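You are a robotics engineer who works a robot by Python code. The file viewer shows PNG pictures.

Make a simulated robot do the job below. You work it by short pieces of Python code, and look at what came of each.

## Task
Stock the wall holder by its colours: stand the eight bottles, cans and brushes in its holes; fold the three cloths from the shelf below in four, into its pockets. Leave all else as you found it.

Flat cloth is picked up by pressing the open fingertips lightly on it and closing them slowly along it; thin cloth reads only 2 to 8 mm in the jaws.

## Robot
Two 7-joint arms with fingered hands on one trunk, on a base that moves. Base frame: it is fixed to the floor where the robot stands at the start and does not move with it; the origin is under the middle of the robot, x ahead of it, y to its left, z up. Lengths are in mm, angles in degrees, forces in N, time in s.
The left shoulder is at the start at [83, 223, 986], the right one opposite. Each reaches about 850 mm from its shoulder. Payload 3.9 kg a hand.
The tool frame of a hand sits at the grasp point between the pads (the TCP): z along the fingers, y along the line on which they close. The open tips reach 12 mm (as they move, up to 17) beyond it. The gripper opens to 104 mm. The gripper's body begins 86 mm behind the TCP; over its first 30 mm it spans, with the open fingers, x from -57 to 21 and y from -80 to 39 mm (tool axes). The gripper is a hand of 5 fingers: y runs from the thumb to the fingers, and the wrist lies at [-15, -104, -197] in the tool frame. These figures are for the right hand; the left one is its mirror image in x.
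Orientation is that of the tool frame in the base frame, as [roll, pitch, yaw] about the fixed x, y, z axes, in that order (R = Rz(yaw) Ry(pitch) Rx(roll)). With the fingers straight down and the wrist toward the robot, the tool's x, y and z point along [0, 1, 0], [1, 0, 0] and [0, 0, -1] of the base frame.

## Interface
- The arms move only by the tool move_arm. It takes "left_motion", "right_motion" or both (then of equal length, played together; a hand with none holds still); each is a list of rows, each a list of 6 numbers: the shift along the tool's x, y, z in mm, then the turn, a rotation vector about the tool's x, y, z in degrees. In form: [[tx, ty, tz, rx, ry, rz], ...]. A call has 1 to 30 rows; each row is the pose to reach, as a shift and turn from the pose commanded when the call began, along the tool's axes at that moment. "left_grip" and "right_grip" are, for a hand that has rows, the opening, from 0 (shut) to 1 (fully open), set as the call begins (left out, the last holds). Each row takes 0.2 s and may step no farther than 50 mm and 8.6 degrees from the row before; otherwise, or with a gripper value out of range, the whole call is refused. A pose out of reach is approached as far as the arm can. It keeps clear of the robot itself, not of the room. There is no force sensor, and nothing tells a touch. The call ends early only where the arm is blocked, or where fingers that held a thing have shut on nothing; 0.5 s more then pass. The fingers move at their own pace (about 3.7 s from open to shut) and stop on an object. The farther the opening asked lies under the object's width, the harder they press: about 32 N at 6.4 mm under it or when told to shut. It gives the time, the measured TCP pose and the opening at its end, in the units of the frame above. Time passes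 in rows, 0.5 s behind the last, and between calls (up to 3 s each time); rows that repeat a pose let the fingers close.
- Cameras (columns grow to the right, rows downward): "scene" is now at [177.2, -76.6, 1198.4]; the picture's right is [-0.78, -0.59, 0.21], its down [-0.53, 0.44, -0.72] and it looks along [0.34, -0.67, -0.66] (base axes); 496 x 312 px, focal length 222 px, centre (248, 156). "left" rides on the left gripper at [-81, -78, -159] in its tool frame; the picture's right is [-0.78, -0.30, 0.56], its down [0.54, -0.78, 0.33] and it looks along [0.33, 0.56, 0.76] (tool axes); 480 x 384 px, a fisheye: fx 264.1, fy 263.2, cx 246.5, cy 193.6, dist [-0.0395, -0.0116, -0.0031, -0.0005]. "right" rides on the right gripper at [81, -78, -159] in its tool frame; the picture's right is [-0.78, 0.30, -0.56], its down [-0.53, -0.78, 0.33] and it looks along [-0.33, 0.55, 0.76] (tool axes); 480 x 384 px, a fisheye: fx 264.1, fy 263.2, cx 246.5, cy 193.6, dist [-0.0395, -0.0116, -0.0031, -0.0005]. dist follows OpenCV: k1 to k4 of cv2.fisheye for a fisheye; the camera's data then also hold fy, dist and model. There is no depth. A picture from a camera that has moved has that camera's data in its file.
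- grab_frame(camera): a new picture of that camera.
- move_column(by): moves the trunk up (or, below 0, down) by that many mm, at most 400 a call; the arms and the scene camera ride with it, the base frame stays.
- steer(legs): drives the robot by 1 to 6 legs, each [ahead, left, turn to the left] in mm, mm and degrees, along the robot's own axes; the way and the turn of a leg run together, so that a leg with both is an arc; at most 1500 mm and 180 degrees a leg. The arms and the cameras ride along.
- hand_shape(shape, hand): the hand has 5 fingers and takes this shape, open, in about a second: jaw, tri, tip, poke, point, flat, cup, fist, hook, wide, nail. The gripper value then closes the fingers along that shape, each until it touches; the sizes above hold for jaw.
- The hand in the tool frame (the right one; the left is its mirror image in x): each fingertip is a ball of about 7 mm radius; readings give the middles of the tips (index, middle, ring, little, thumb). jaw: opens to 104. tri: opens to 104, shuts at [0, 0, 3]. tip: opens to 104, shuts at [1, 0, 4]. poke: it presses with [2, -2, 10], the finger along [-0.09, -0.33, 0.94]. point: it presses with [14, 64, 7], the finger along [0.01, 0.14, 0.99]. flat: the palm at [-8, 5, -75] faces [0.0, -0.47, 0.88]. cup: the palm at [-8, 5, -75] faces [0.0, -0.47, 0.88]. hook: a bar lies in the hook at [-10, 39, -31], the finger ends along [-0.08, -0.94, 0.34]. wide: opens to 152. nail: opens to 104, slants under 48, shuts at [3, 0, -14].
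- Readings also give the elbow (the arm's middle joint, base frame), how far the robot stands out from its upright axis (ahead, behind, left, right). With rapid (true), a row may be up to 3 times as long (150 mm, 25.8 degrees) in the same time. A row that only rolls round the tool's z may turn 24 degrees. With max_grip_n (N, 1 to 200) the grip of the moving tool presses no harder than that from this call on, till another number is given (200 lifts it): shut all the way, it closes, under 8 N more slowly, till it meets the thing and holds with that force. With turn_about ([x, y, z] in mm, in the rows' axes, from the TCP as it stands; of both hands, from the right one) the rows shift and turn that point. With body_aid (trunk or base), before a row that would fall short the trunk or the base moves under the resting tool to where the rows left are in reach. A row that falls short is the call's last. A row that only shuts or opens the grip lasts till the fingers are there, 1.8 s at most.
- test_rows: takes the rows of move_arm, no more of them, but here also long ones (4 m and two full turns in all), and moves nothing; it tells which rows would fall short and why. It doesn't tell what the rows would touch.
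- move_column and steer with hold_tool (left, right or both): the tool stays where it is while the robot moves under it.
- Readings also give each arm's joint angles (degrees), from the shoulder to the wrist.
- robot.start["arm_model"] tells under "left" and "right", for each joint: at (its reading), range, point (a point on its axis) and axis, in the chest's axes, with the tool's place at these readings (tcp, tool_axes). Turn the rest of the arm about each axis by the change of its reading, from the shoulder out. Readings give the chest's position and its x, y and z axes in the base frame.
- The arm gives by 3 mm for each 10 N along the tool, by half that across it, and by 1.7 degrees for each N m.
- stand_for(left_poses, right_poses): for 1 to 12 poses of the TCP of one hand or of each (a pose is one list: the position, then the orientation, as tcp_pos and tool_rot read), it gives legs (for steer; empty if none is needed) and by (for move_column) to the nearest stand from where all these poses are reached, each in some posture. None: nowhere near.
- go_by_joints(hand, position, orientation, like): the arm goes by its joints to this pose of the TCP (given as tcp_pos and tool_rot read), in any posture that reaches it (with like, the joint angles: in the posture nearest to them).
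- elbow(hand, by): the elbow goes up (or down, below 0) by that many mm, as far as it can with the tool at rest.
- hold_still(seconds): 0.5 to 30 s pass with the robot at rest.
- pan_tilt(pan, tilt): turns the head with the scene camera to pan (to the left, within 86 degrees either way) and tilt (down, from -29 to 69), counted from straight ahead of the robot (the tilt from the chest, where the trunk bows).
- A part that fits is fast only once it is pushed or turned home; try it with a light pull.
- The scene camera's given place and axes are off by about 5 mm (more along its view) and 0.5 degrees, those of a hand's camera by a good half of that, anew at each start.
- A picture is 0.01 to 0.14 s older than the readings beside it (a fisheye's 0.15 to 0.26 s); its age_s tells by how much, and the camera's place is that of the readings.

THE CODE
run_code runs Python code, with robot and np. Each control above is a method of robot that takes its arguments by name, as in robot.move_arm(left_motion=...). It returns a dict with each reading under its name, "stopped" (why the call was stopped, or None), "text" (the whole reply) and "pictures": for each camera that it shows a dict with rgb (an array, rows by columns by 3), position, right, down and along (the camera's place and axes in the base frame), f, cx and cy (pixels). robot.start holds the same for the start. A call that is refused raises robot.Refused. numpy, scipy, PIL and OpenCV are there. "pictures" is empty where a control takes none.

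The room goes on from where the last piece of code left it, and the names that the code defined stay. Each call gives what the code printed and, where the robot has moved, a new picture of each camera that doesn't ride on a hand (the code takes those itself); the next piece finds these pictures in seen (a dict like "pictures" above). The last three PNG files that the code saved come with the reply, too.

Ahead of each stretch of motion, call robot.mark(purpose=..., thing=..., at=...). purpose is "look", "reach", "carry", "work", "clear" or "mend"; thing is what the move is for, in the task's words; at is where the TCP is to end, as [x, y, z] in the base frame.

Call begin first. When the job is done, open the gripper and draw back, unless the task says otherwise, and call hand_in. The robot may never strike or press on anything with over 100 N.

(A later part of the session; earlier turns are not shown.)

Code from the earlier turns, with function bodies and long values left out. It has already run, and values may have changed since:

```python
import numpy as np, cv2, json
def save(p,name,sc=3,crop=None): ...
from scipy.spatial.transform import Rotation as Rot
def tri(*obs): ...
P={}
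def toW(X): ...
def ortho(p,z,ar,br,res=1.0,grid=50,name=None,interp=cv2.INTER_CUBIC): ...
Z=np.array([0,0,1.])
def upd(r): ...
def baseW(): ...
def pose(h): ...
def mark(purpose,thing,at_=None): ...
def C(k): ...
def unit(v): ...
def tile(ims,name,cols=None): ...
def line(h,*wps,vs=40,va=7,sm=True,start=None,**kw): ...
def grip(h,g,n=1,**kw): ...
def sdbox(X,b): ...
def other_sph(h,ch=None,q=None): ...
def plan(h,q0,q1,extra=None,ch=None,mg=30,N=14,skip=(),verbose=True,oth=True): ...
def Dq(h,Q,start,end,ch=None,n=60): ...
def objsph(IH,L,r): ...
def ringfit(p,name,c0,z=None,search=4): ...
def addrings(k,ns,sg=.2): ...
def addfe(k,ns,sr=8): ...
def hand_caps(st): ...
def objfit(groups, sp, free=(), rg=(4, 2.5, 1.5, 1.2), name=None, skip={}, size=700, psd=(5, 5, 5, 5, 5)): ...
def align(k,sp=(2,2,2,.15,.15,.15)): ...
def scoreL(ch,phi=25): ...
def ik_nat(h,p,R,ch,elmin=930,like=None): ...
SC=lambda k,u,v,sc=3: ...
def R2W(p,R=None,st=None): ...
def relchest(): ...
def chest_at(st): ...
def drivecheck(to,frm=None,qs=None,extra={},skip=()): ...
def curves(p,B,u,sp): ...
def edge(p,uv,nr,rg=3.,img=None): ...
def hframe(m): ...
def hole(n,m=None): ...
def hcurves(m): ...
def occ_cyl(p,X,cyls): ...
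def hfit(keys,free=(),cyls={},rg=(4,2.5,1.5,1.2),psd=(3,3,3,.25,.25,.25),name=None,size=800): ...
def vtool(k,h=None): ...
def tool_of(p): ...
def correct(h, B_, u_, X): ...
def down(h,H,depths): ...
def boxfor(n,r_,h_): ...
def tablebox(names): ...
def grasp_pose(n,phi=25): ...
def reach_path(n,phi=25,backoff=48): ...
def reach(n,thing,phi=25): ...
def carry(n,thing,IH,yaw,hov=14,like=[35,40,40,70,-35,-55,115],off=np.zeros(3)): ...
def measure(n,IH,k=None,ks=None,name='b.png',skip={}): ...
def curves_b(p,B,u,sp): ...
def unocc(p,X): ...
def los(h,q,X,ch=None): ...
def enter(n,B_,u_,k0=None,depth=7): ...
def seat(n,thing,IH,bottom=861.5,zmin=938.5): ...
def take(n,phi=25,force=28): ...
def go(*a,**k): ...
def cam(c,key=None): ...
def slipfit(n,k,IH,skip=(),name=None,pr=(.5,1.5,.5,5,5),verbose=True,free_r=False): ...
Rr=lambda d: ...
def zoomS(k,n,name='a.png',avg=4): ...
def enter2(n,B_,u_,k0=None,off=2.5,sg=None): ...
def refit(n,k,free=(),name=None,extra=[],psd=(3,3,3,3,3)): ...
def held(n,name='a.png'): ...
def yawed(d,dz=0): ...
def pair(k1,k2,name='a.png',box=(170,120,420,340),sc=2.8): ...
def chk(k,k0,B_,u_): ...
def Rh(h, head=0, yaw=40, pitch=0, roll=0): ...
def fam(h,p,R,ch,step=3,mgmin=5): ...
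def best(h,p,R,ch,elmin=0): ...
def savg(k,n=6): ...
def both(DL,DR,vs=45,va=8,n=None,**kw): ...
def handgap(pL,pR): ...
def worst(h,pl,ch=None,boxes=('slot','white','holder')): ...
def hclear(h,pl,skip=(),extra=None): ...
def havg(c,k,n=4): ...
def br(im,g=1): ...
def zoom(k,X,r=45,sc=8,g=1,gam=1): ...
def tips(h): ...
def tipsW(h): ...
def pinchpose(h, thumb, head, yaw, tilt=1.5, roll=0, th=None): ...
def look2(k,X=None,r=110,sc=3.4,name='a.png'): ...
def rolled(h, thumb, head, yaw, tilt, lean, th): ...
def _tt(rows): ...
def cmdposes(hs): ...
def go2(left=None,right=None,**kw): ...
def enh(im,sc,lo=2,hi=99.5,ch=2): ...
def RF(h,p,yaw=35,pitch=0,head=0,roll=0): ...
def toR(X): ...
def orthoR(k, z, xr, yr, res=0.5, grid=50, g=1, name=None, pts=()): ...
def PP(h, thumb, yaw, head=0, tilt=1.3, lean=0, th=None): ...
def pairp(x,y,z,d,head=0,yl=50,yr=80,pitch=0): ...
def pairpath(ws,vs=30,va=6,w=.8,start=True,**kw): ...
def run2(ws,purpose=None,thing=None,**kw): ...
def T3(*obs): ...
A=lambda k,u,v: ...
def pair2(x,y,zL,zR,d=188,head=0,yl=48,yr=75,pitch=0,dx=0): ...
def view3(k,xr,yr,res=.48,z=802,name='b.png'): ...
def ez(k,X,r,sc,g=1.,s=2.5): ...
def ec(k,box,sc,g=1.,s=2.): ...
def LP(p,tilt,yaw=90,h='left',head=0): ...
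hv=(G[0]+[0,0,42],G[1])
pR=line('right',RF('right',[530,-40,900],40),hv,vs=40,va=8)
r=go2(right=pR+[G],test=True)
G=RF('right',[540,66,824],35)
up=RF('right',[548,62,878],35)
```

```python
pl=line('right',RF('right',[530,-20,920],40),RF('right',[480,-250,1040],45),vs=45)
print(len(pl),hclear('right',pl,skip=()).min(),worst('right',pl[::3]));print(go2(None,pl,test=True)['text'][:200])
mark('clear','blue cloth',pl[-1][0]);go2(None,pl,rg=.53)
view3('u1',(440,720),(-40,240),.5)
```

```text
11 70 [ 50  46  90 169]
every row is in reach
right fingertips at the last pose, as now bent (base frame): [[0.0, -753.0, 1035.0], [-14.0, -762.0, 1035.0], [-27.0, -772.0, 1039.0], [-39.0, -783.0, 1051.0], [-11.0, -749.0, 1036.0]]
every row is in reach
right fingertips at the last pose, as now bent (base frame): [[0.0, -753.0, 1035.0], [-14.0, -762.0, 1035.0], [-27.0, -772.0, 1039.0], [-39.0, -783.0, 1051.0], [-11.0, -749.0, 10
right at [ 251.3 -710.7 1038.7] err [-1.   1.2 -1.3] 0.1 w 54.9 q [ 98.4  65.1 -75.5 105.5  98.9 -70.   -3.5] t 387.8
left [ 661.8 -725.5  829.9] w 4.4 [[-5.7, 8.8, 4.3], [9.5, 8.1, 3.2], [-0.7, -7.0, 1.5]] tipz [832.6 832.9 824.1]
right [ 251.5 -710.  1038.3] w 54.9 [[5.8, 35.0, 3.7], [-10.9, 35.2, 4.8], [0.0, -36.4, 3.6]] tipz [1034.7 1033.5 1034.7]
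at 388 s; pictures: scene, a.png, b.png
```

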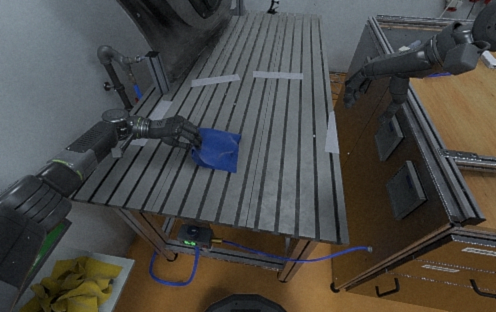

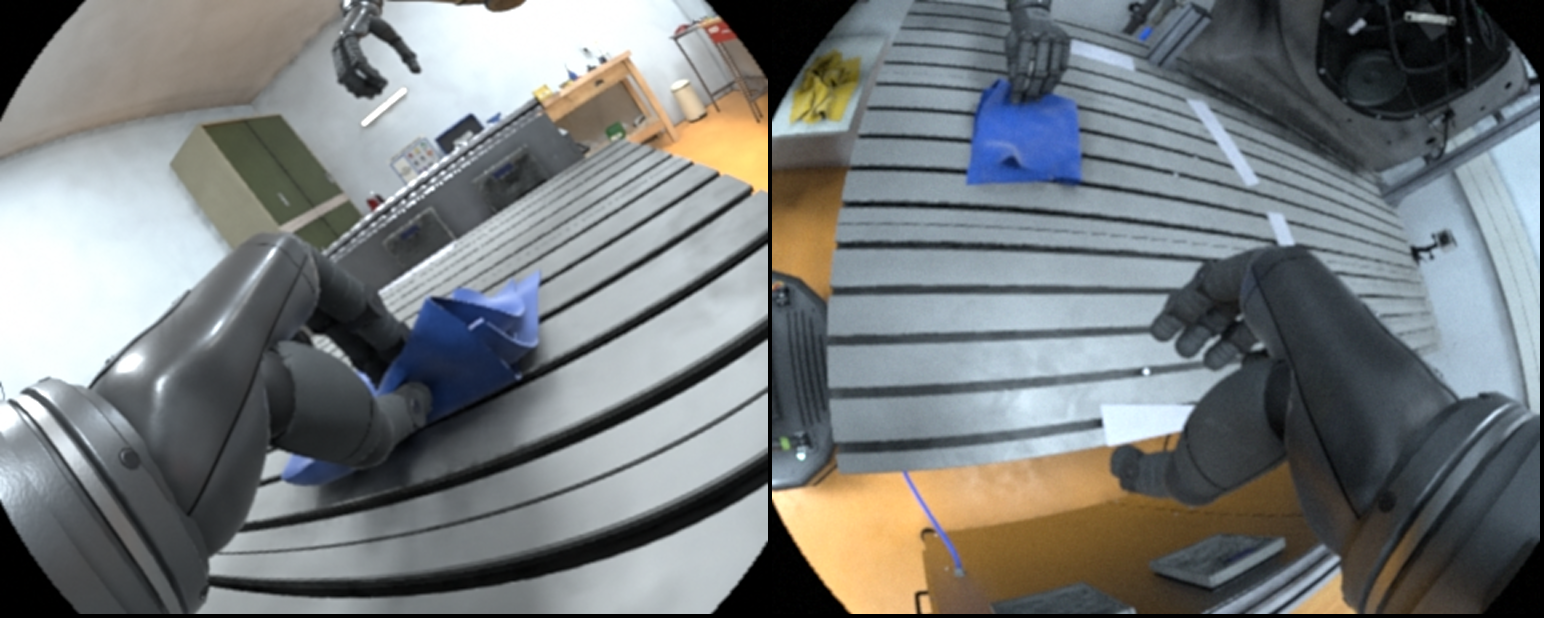

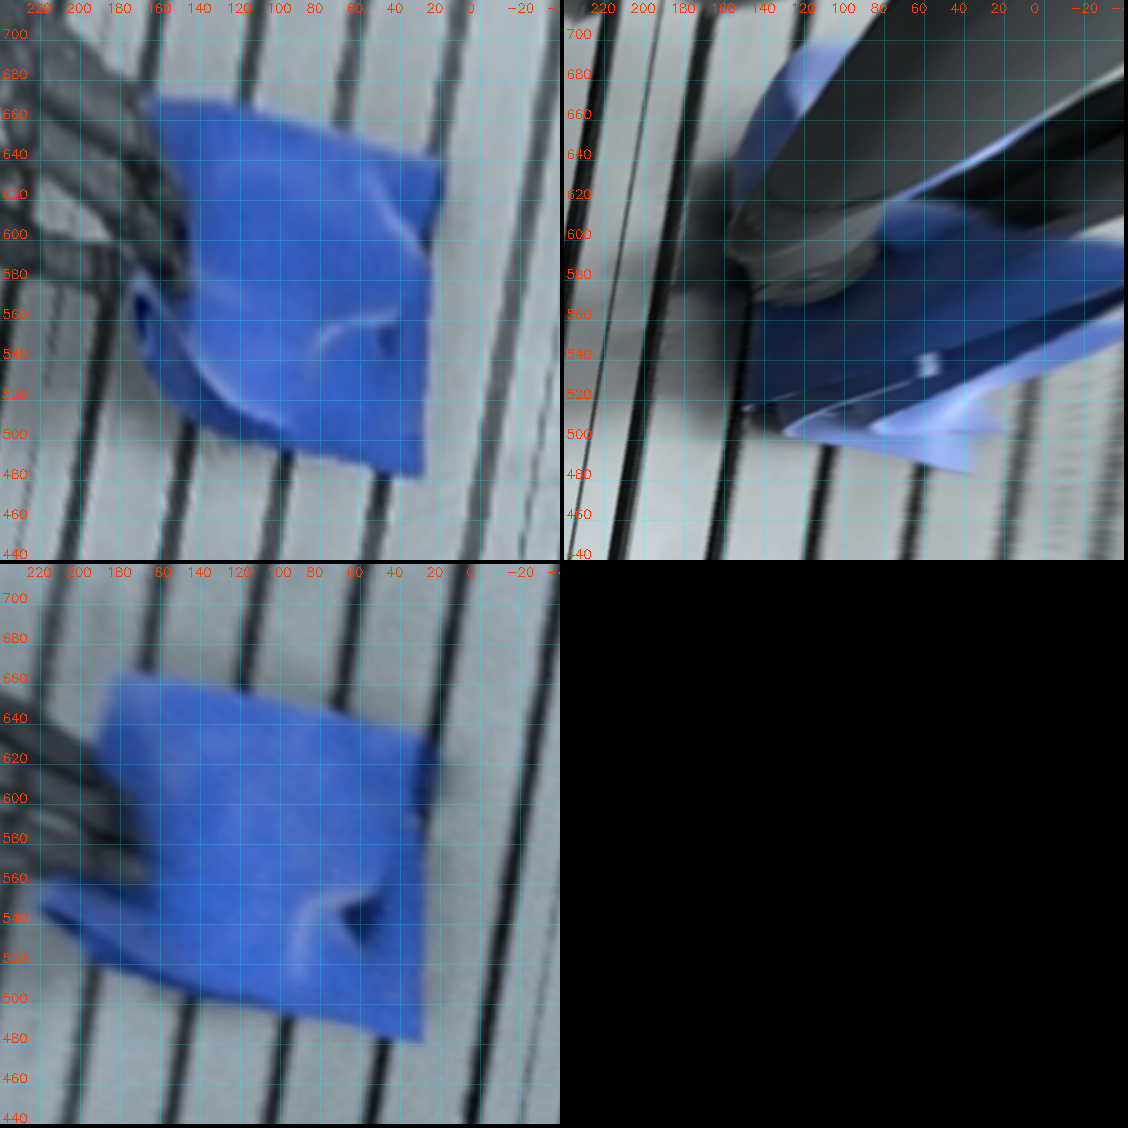

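```python
havg('right','ru1',10);havg('left','lu1',8);savg('u1',14)
tile([ec('ru1',(110,35,210,135),7,1.7),ec('lu1',(250,150,350,250),7,1.0),ec('u1',(180,115,255,185),9,1.8)],'a.png',2)
```

```text
at 388 s; pictures: a.png
```

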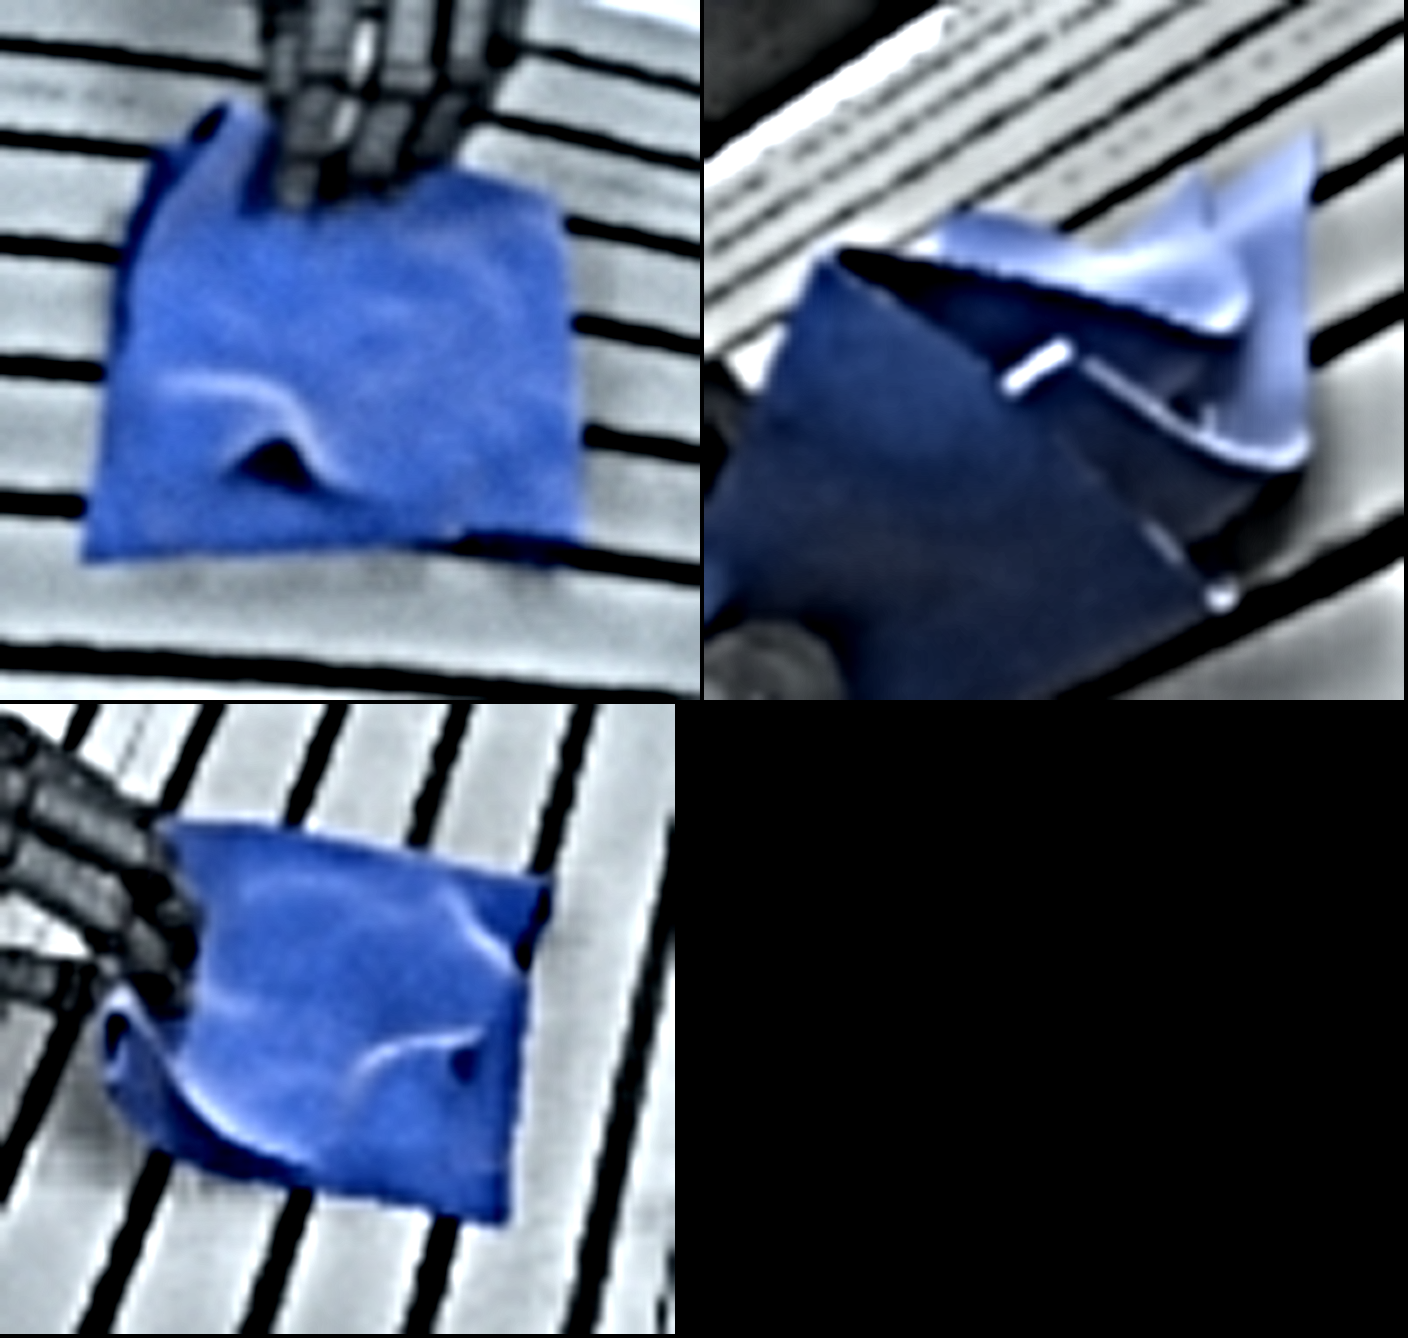

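```python
def LW(p,tilt,head=0,yaw=90,h='left'):
    R=Rh(h,head,yaw);return np.array(p,float),Rot.from_rotvec(unit(np.cross(R[:,1],Z))*np.radians(tilt)).as_matrix()@R
for S in [(320,-125,0),(325,-110,8),(340,-110,12),(330,-80,10),(360,-125,15)]:
    ch=chest_at(np.array(S,float));o=[]
    for p,t in [((950,30,1050),0),((950,30,1000),5),((950,90,945),22),((950,150,900),35),((950,170,980),35)]:
        m,q,el=best('left',*LW(p,t),ch);o.append((round(m),None if el is None else el.round().tolist()))
    print(S,o)
    o=[]
    for h,p,yaw in [('left',(880,170,566),0),('left',(880,170,566),-15),('right',(850,20,566),45),('right',(850,20,566),65)]:
        m,q,el=best(h,np.array(p,float),Rh(h,0,yaw),ch);o.append((round(m),None if el is None else el.round().tolist()))
    print('   ',o)
print([k for k in P if k.startswith('c') or k.startswith('s')])
ks=[k for k in P if k.startswith('lc') or k.startswith('rc')];print(ks)
```

```text
(320, -125, 0) [(20, [671.0, 164.0, 1181.0]), (25, [668.0, 191.0, 1140.0]), (-1, None), (-1, None), (-1, None)]
    [(58, [531.0, 277.0, 917.0]), (58, [557.0, 273.0, 939.0]), (-1, None), (-1, None)]
(325, -110, 8) [(-1, None), (-1, None), (-1, None), (-1, None), (-1, None)]
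    [(48, [544.0, 272.0, 938.0]), (46, [550.0, 262.0, 937.0]), (24, [634.0, -274.0, 920.0]), (21, [635.0, -258.0, 926.0])]
(340, -110, 12) [(-1, None), (-1, None), (-1, None), (-1, None), (-1, None)]
    [(45, [543.0, 271.0, 937.0]), (43, [541.0, 259.0, 927.0]), (31, [663.0, -296.0, 915.0]), (31, [666.0, -291.0, 919.0])]
(330, -80, 10) [(-1, None), (-1, None), (-1, None), (-1, None), (-1, None)]
    [(44, [550.0, 288.0, 937.0]), (42, [548.0, 274.0, 927.0]), (33, [647.0, -286.0, 915.0]), (32, [657.0, -277.0, 928.0])]
(360, -125, 15) [(-1, None), (-1, None), (-1, None), (-1, None), (-1, None)]
    [(45, [541.0, 267.0, 937.0]), (44, [540.0, 256.0, 926.0]), (34, [691.0, -311.0, 912.0]), (35, [694.0, -311.0, 915.0])]
['s0', 's1', 's2', 's3', 's4', 's5', 's6', 's7', 's9', 's13', 's14', 's15', 's18', 's19', 's21', 'se3_blue', 'se4_blue', 'c0', 'cl0', 'cl1', 'cr1', 'cl2', 'cr2', 'c2', 'c5', 'c6', 'c7', 'c8', 'c9', 'c13', 'c14', 'c15', 'c16']
['lc3', 'rc3', 'lc4', 'rc4', 'lc5', 'rc5', 'lc6', 'rc6', 'lc7', 'rc7', 'lc8', 'rc8', 'lc9', 'rc9', 'lc10', 'rc10', 'rc11', 'lc12', 'rc12', 'lc13', 'rc13', 'lc14', 'rc14', 'rc16']
at 388 s; pictures: none, as the robot has not moved
```

```python
S1=(325,-110,8);ch=chest_at(np.array(S1,float))
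for p,t in [((1020,74,1070),20),((1030,74,1010),20),((970,74,950),25),((918,74,908),28),((900,74,990),28)]:
    m,q,el=best('left',*LW(p,t,0,0),ch);print(round(m),None if q is None else (q.round(),el.round()))
pl=line('left',LP([570,135,900],30,88),LP([590,115,1000],22,70),LP([640,90,1075],20,8),vs=35,va=7)
print(len(pl),hclear('left',pl,skip=()),worst('left',pl[::3]));print(go2(pl,None,test=True)['text'][:300])
```

```text
46 (array([103.,  23., -87.,  71.,  54., -57.,  51.]), array([ 614.,  269., 1175.]))
45 (array([ 97.,  22., -88.,  70.,  48., -52.,  54.]), array([ 619.,  266., 1143.]))
53 (array([ 75.,  30., -70.,  91.,  23., -61.,  59.]), array([ 582.,  302., 1038.]))
40 (array([ 42.,  19., -35., 104.,   4., -67.,  35.]), array([514., 241., 890.]))
33 (array([ 45.,  10., -24., 111.,   5., -81.,  22.]), array([540., 200., 894.]))
17 [  5  31  65  99 132 163 180 189 197 196 190 183 175 168 163 160 159] [ 5 17 34 37 59 93]
every row is in reach
left fingertips at the last pose, as now bent (base frame): [[289.0, -983.0, 1074.0], [304.0, -987.0, 1075.0], [323.0, -988.0, 1076.0], [338.0, -990.0, 1088.0], [299.0, -970.0, 1072.0]]
every row is in reach
left fingertips at the last pose, as now bent (base frame): [[289.0, -983.0, 1074.0], [304.0, -987.0, 1075.0], [323.0, -988.0, 1076.0], [338.0, -990.0, 1088.0], [299.0, -970.0, 1072.0]]
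at 388 s; pictures: scene
```

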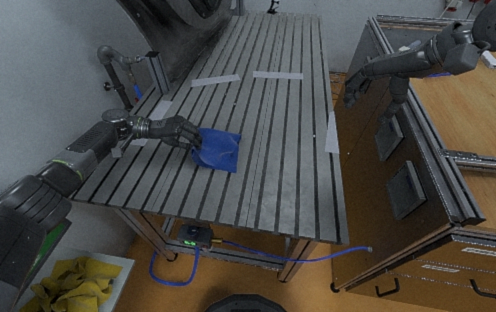

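```python
mark('carry','blue cloth',(918,74,908));go2(pl,None)
look2('u2');savg('u2');save(br(P['u2']['rgb'],1.4),'b.png',3)
lg=drivecheck(S1,extra={'left':None} and {})
```

```text
left at [ 613.4 -815.9 1075.7] err [-0.1 -0.4  0.7] 0.3 w 4.2 q [104.2  32.1 -86.4  92.5  50.8 -65.7  60.8] t 391.5
left [ 612.7 -815.3 1075.6] w 4.2 [[-5.7, 8.8, 4.3], [9.5, 8.1, 3.2], [0.2, -6.6, 0.9]] tipz [1074.5 1075.4 1072.5]
right [ 250.9 -709.8 1037.9] w 54.9 [[5.8, 35.0, 3.7], [-10.9, 35.2, 4.8], [0.0, -36.4, 3.6]] tipz [1034.3 1033.1 1034.2]
leg [-144.7, 14.5, 88.8] min clear L,R,base,torso [ 81. 131.  55.  13.] at [ 9 12  0  2]
at 393 s; pictures: scene, a.png, b.png
```

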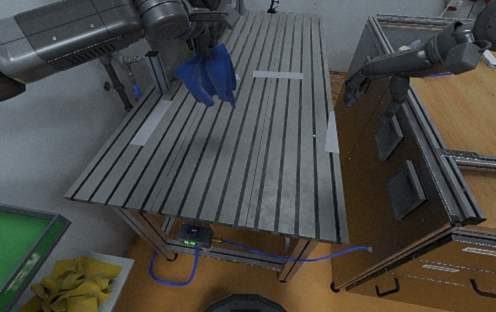

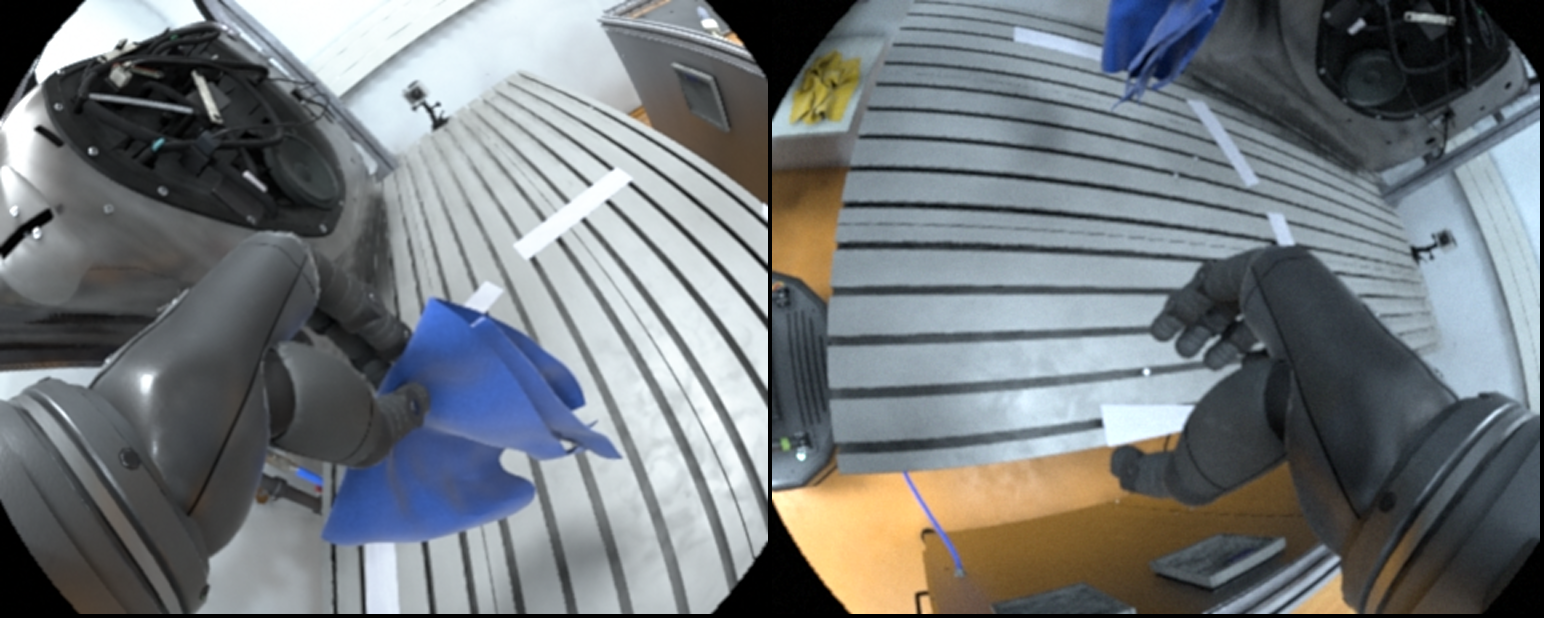

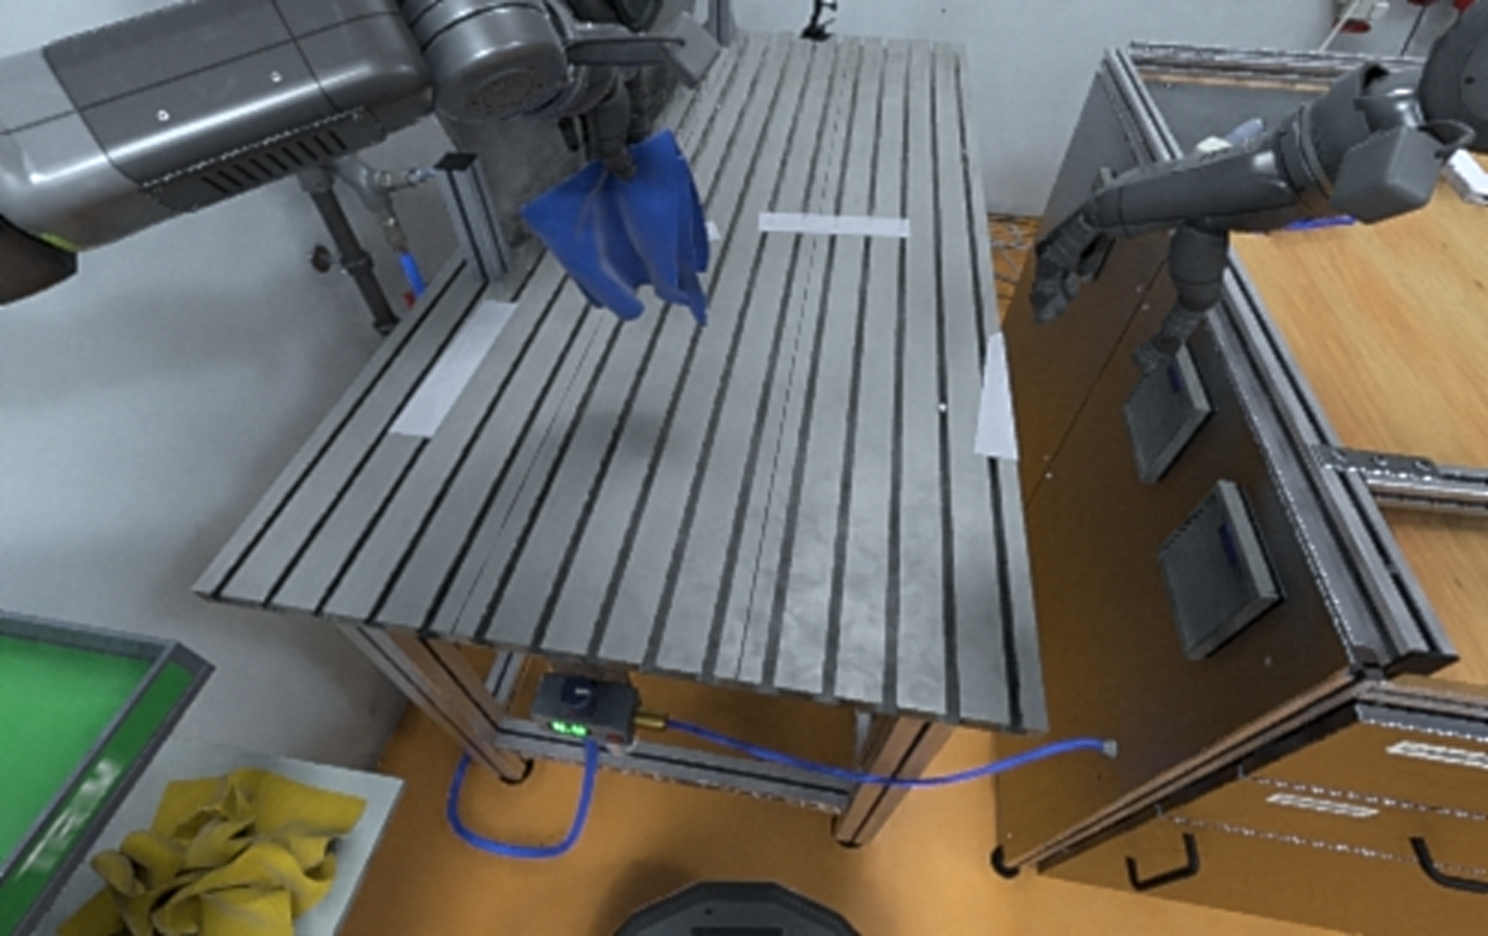

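```python
S1=(322,-122,8)
lg=drivecheck(S1)
mark('carry','blue cloth',(918,74,908));upd(robot.steer(legs=[lg]));print(baseW(),pose('left')[0],pose('right')[0])
look2('u3');savg('u3');save(br(P['u3']['rgb'],1.4),'b.png',3)
for q in('u3','lu3','ru3'):P[q]['bw']=baseW()
```

```text
leg [-139.5, 1.8, 88.8] min clear L,R,base,torso [ 82. 131.  55.  15.] at [ 9 12  0  2]
[ 320.6 -115.8    7.7] [ 945.6   53.9 1074.9] [ 830.6 -305.8 1038.1]
left [ 945.2   53.6 1075.6] w 4.2 [[-5.7, 8.8, 4.3], [10.3, 8.1, 3.4], [0.2, -6.6, 0.9]] tipz [1074.6 1075.1 1072.5]
right [ 830.6 -306.2 1038.2] w 54.9 [[5.8, 35.0, 3.7], [-10.9, 35.2, 4.8], [0.0, -36.4, 3.6]] tipz [1034.5 1033.4 1034.5]
at 398 s; pictures: scene, a.png, b.png
```

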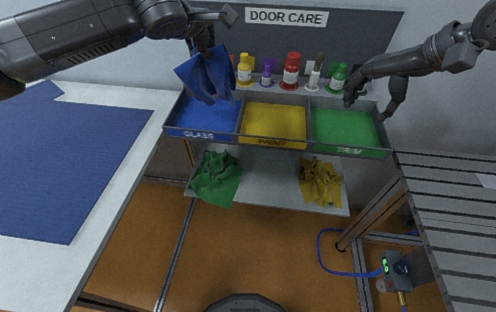

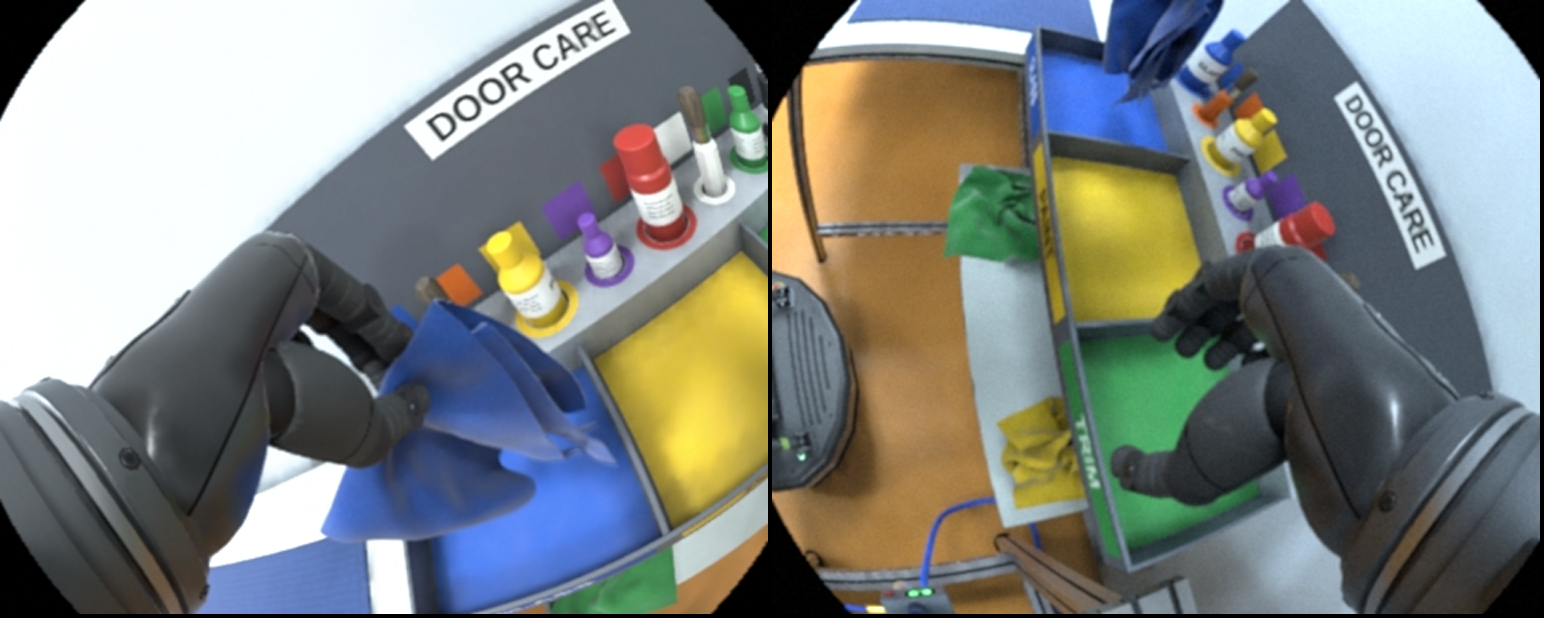

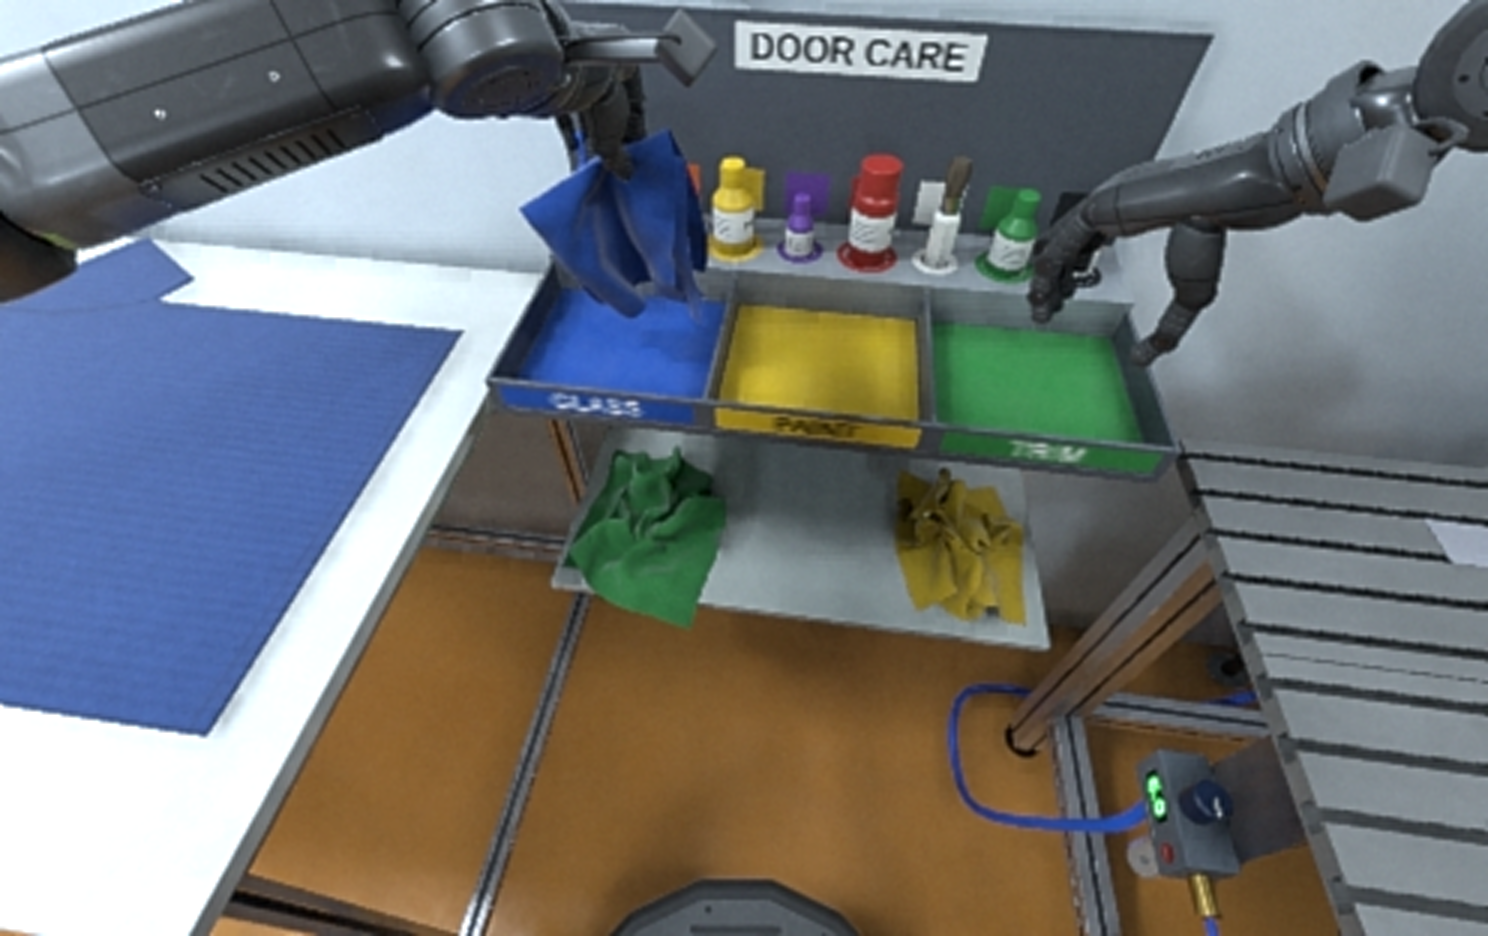

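```python
def TW(k,l=None,r=None,s=None):
    obs=[]
    if l: obs.append((C('l'+k),(l[0]+.5)/1.6-.5,(l[1]+.5)/1.6-.5))
    if r: obs.append((C('r'+k),(r[0]-772+.5)/1.6-.5,(r[1]+.5)/1.6-.5))
    if s: obs.append((C(k),(s[0]+.5)/3-.5,(s[1]+.5)/3-.5))
    X,e=tri(*obs);return toW(X).round(),e
print('div front',TW('u3',(668,533),(1046,133),(712,402)))
print('div back',TW('u3',(580,345),(1187,158),(735,273)))
print('FL top',TW('u3',None,(1037,28),(490,380)))
print('floor',TW('u3',(596,358),(1176,177),(740,306)))
print('crease L',TW('u3',(323,535),None,(523,208)),'crease R',TW('u3',(437,298),None,(670,129)))
print('bot R',TW('u3',(617,462),(1114,103),(705,322)),'bot L',TW('u3',(533,492),None,(635,316)))
print(pose('left'))
tile([ortho(C('u3'),895,(820,1120),(-460,240),.6),ortho(C('u3'),562,(760,1100),(-460,240),.6)],'a.png',1)
```

```text
div front (array([864., -20., 892.]), [2.4, 0.9, 3.1])
div back (array([1053.,  -19.,  898.]), [1.3, 4.0, 5.1])
FL top (array([863., 192., 892.]), [0.7, 0.7])
floor (array([1059.,  -24.,  857.]), [1.5, 0.9, 1.8])
crease L (array([ 898.,  129., 1055.]), [0.3, 0.3]) crease R (array([ 955.,   18., 1098.]), [0.2, 0.2])
bot R (array([920.,  -8., 942.]), [1.9, 2.0, 2.1]) bot L (array([933.,  60., 928.]), [2.7, 2.7])
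(array([ 945.2,   53.6, 1075.6]), array([[ 0. ,  0.9,  0.3],
       [ 1. , -0. , -0. ],
       [-0. ,  0.3, -0.9]]))
at 398 s; pictures: a.png
```

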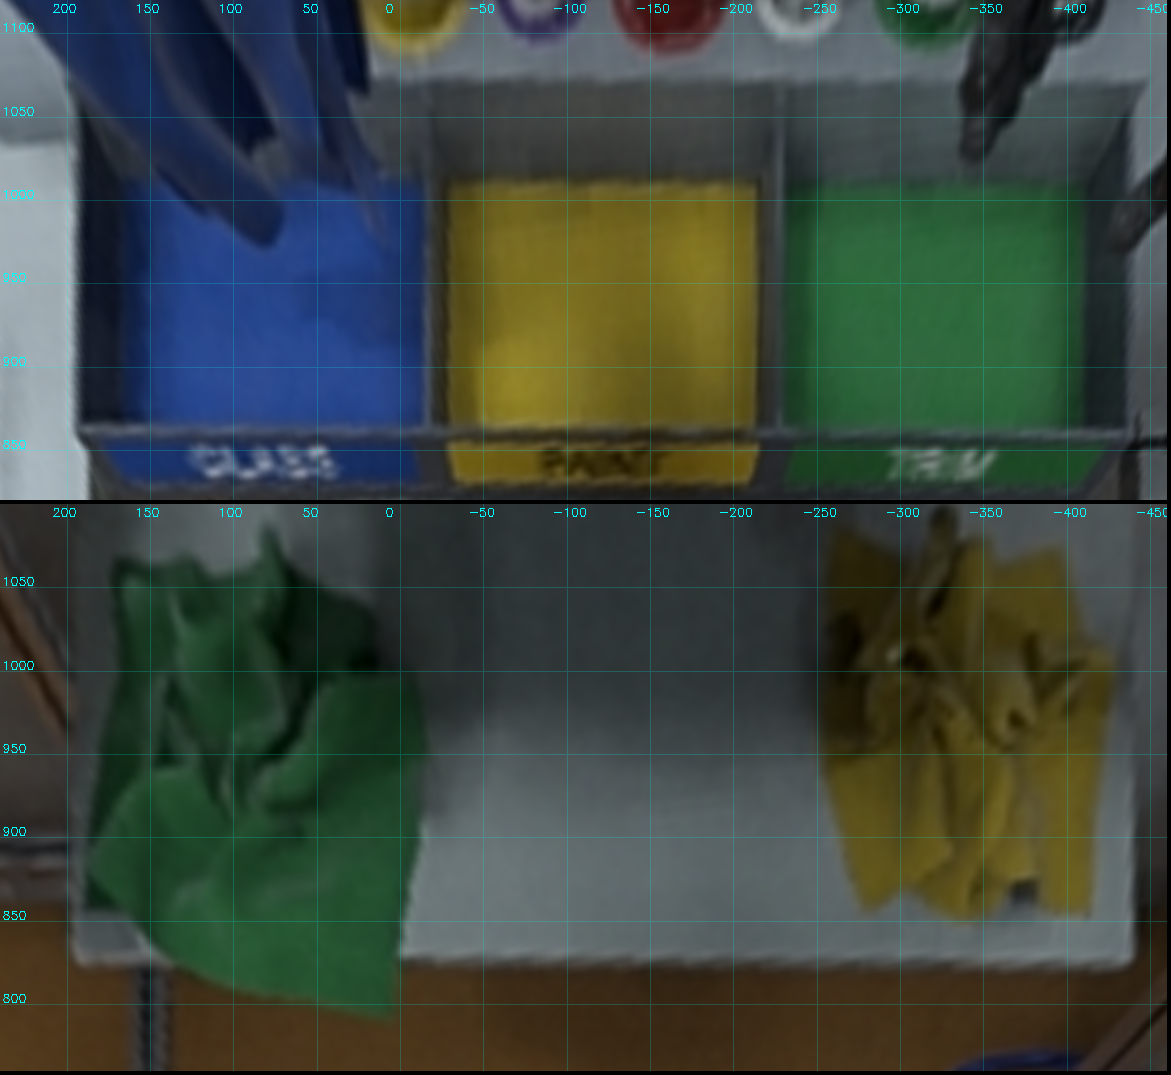

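```python
pl=line('left',LW((1015,80,1048),22,0,0),LW((1036,80,1014),25,0,0),vs=30,va=6)
print(len(pl),hclear('left',pl,skip=()));
go2(pl,None)
look2('u4');savg('u4');save(br(P['u4']['rgb'],1.4),'b.png',3)
```

```text
7 [119 102  78  55  37  26  21]
left at [1036.6   79.8 1014.4] err [ 0.6 -0.2  0.4] 0.4 w 4.2 q [ 95.6  25.9 -88.1  72.3  42.3 -48.4  56.9] t 399.4
left [1036.1   79.3 1014.6] w 4.2 [[-5.7, 8.8, 4.3], [10.3, 8.1, 3.4], [0.2, -6.6, 0.9]] tipz [1014.3 1014.9 1011. ]
right [ 830.6 -306.2 1038.2] w 54.9 [[5.8, 35.0, 3.7], [-10.9, 35.2, 4.8], [0.0, -36.4, 3.6]] tipz [1034.5 1033.4 1034.5]
at 400 s; pictures: scene, a.png, b.png
```

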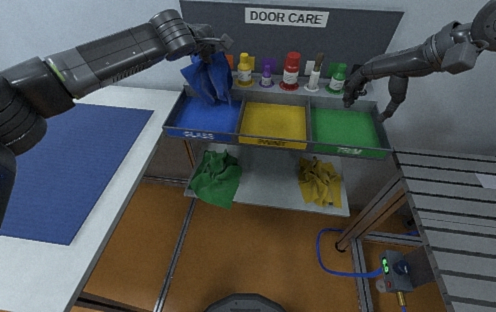

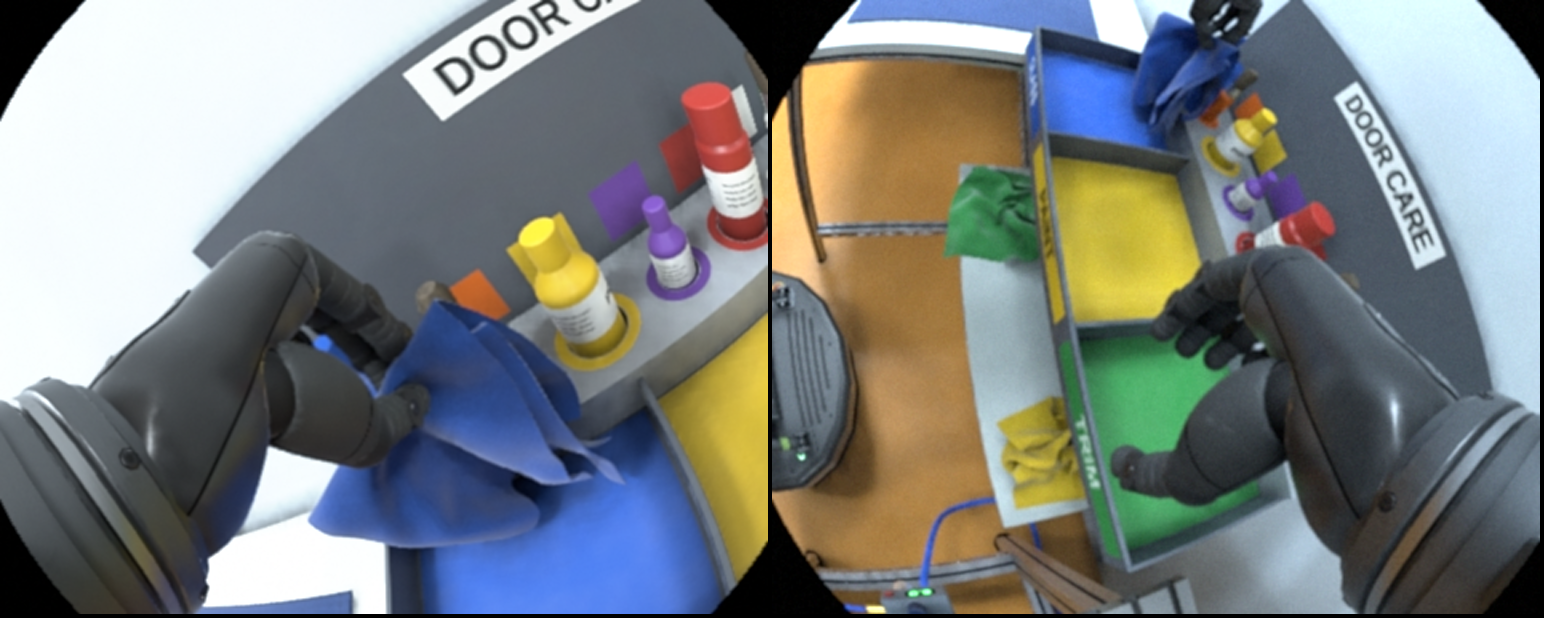

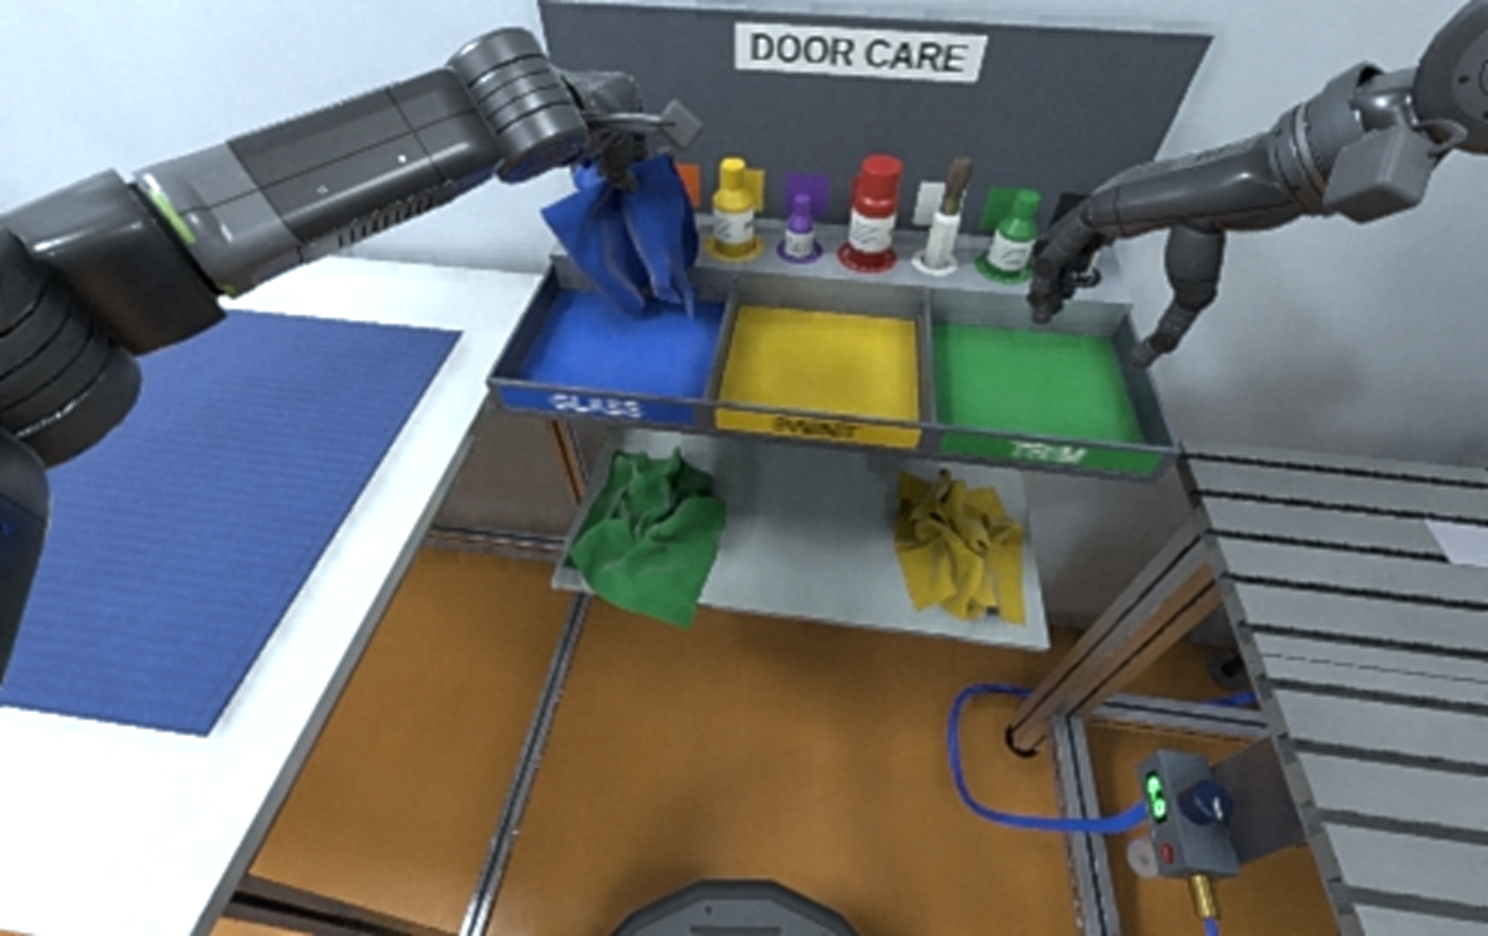

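```python
pl=line('left',LW((1026,80,996),26,0,0),LW((975,80,948),30,0,0),LW((928,80,916),31,0,0),vs=18,va=6)
print(len(pl));go2(pl,None)
look2('u5');savg('u5');tile([ec('u5',(150,60,270,160),7,1.6),ec('ru5',(150,0,290,110),6,1.6)],'b.png')
```

```text
11
left at [928.   79.8 916. ] err [-0.  -0.2 -0. ] 0.2 w 4.2 q [ 80.5  40.2 -89.5 103.3  10.3 -56.6  82. ] t 402.9
left [927.6  79.7 916.1] w 4.2 [[-5.7, 8.8, 4.3], [10.3, 8.1, 3.4], [0.2, -6.6, 0.9]] tipz [916.9 917.4 912. ]
right [ 830.6 -305.8 1038.1] w 54.9 [[5.8, 35.0, 3.7], [-10.9, 35.2, 4.8], [0.0, -36.4, 3.6]] tipz [1034.4 1033.3 1034.4]
at 403 s; pictures: scene, a.png, b.png
```

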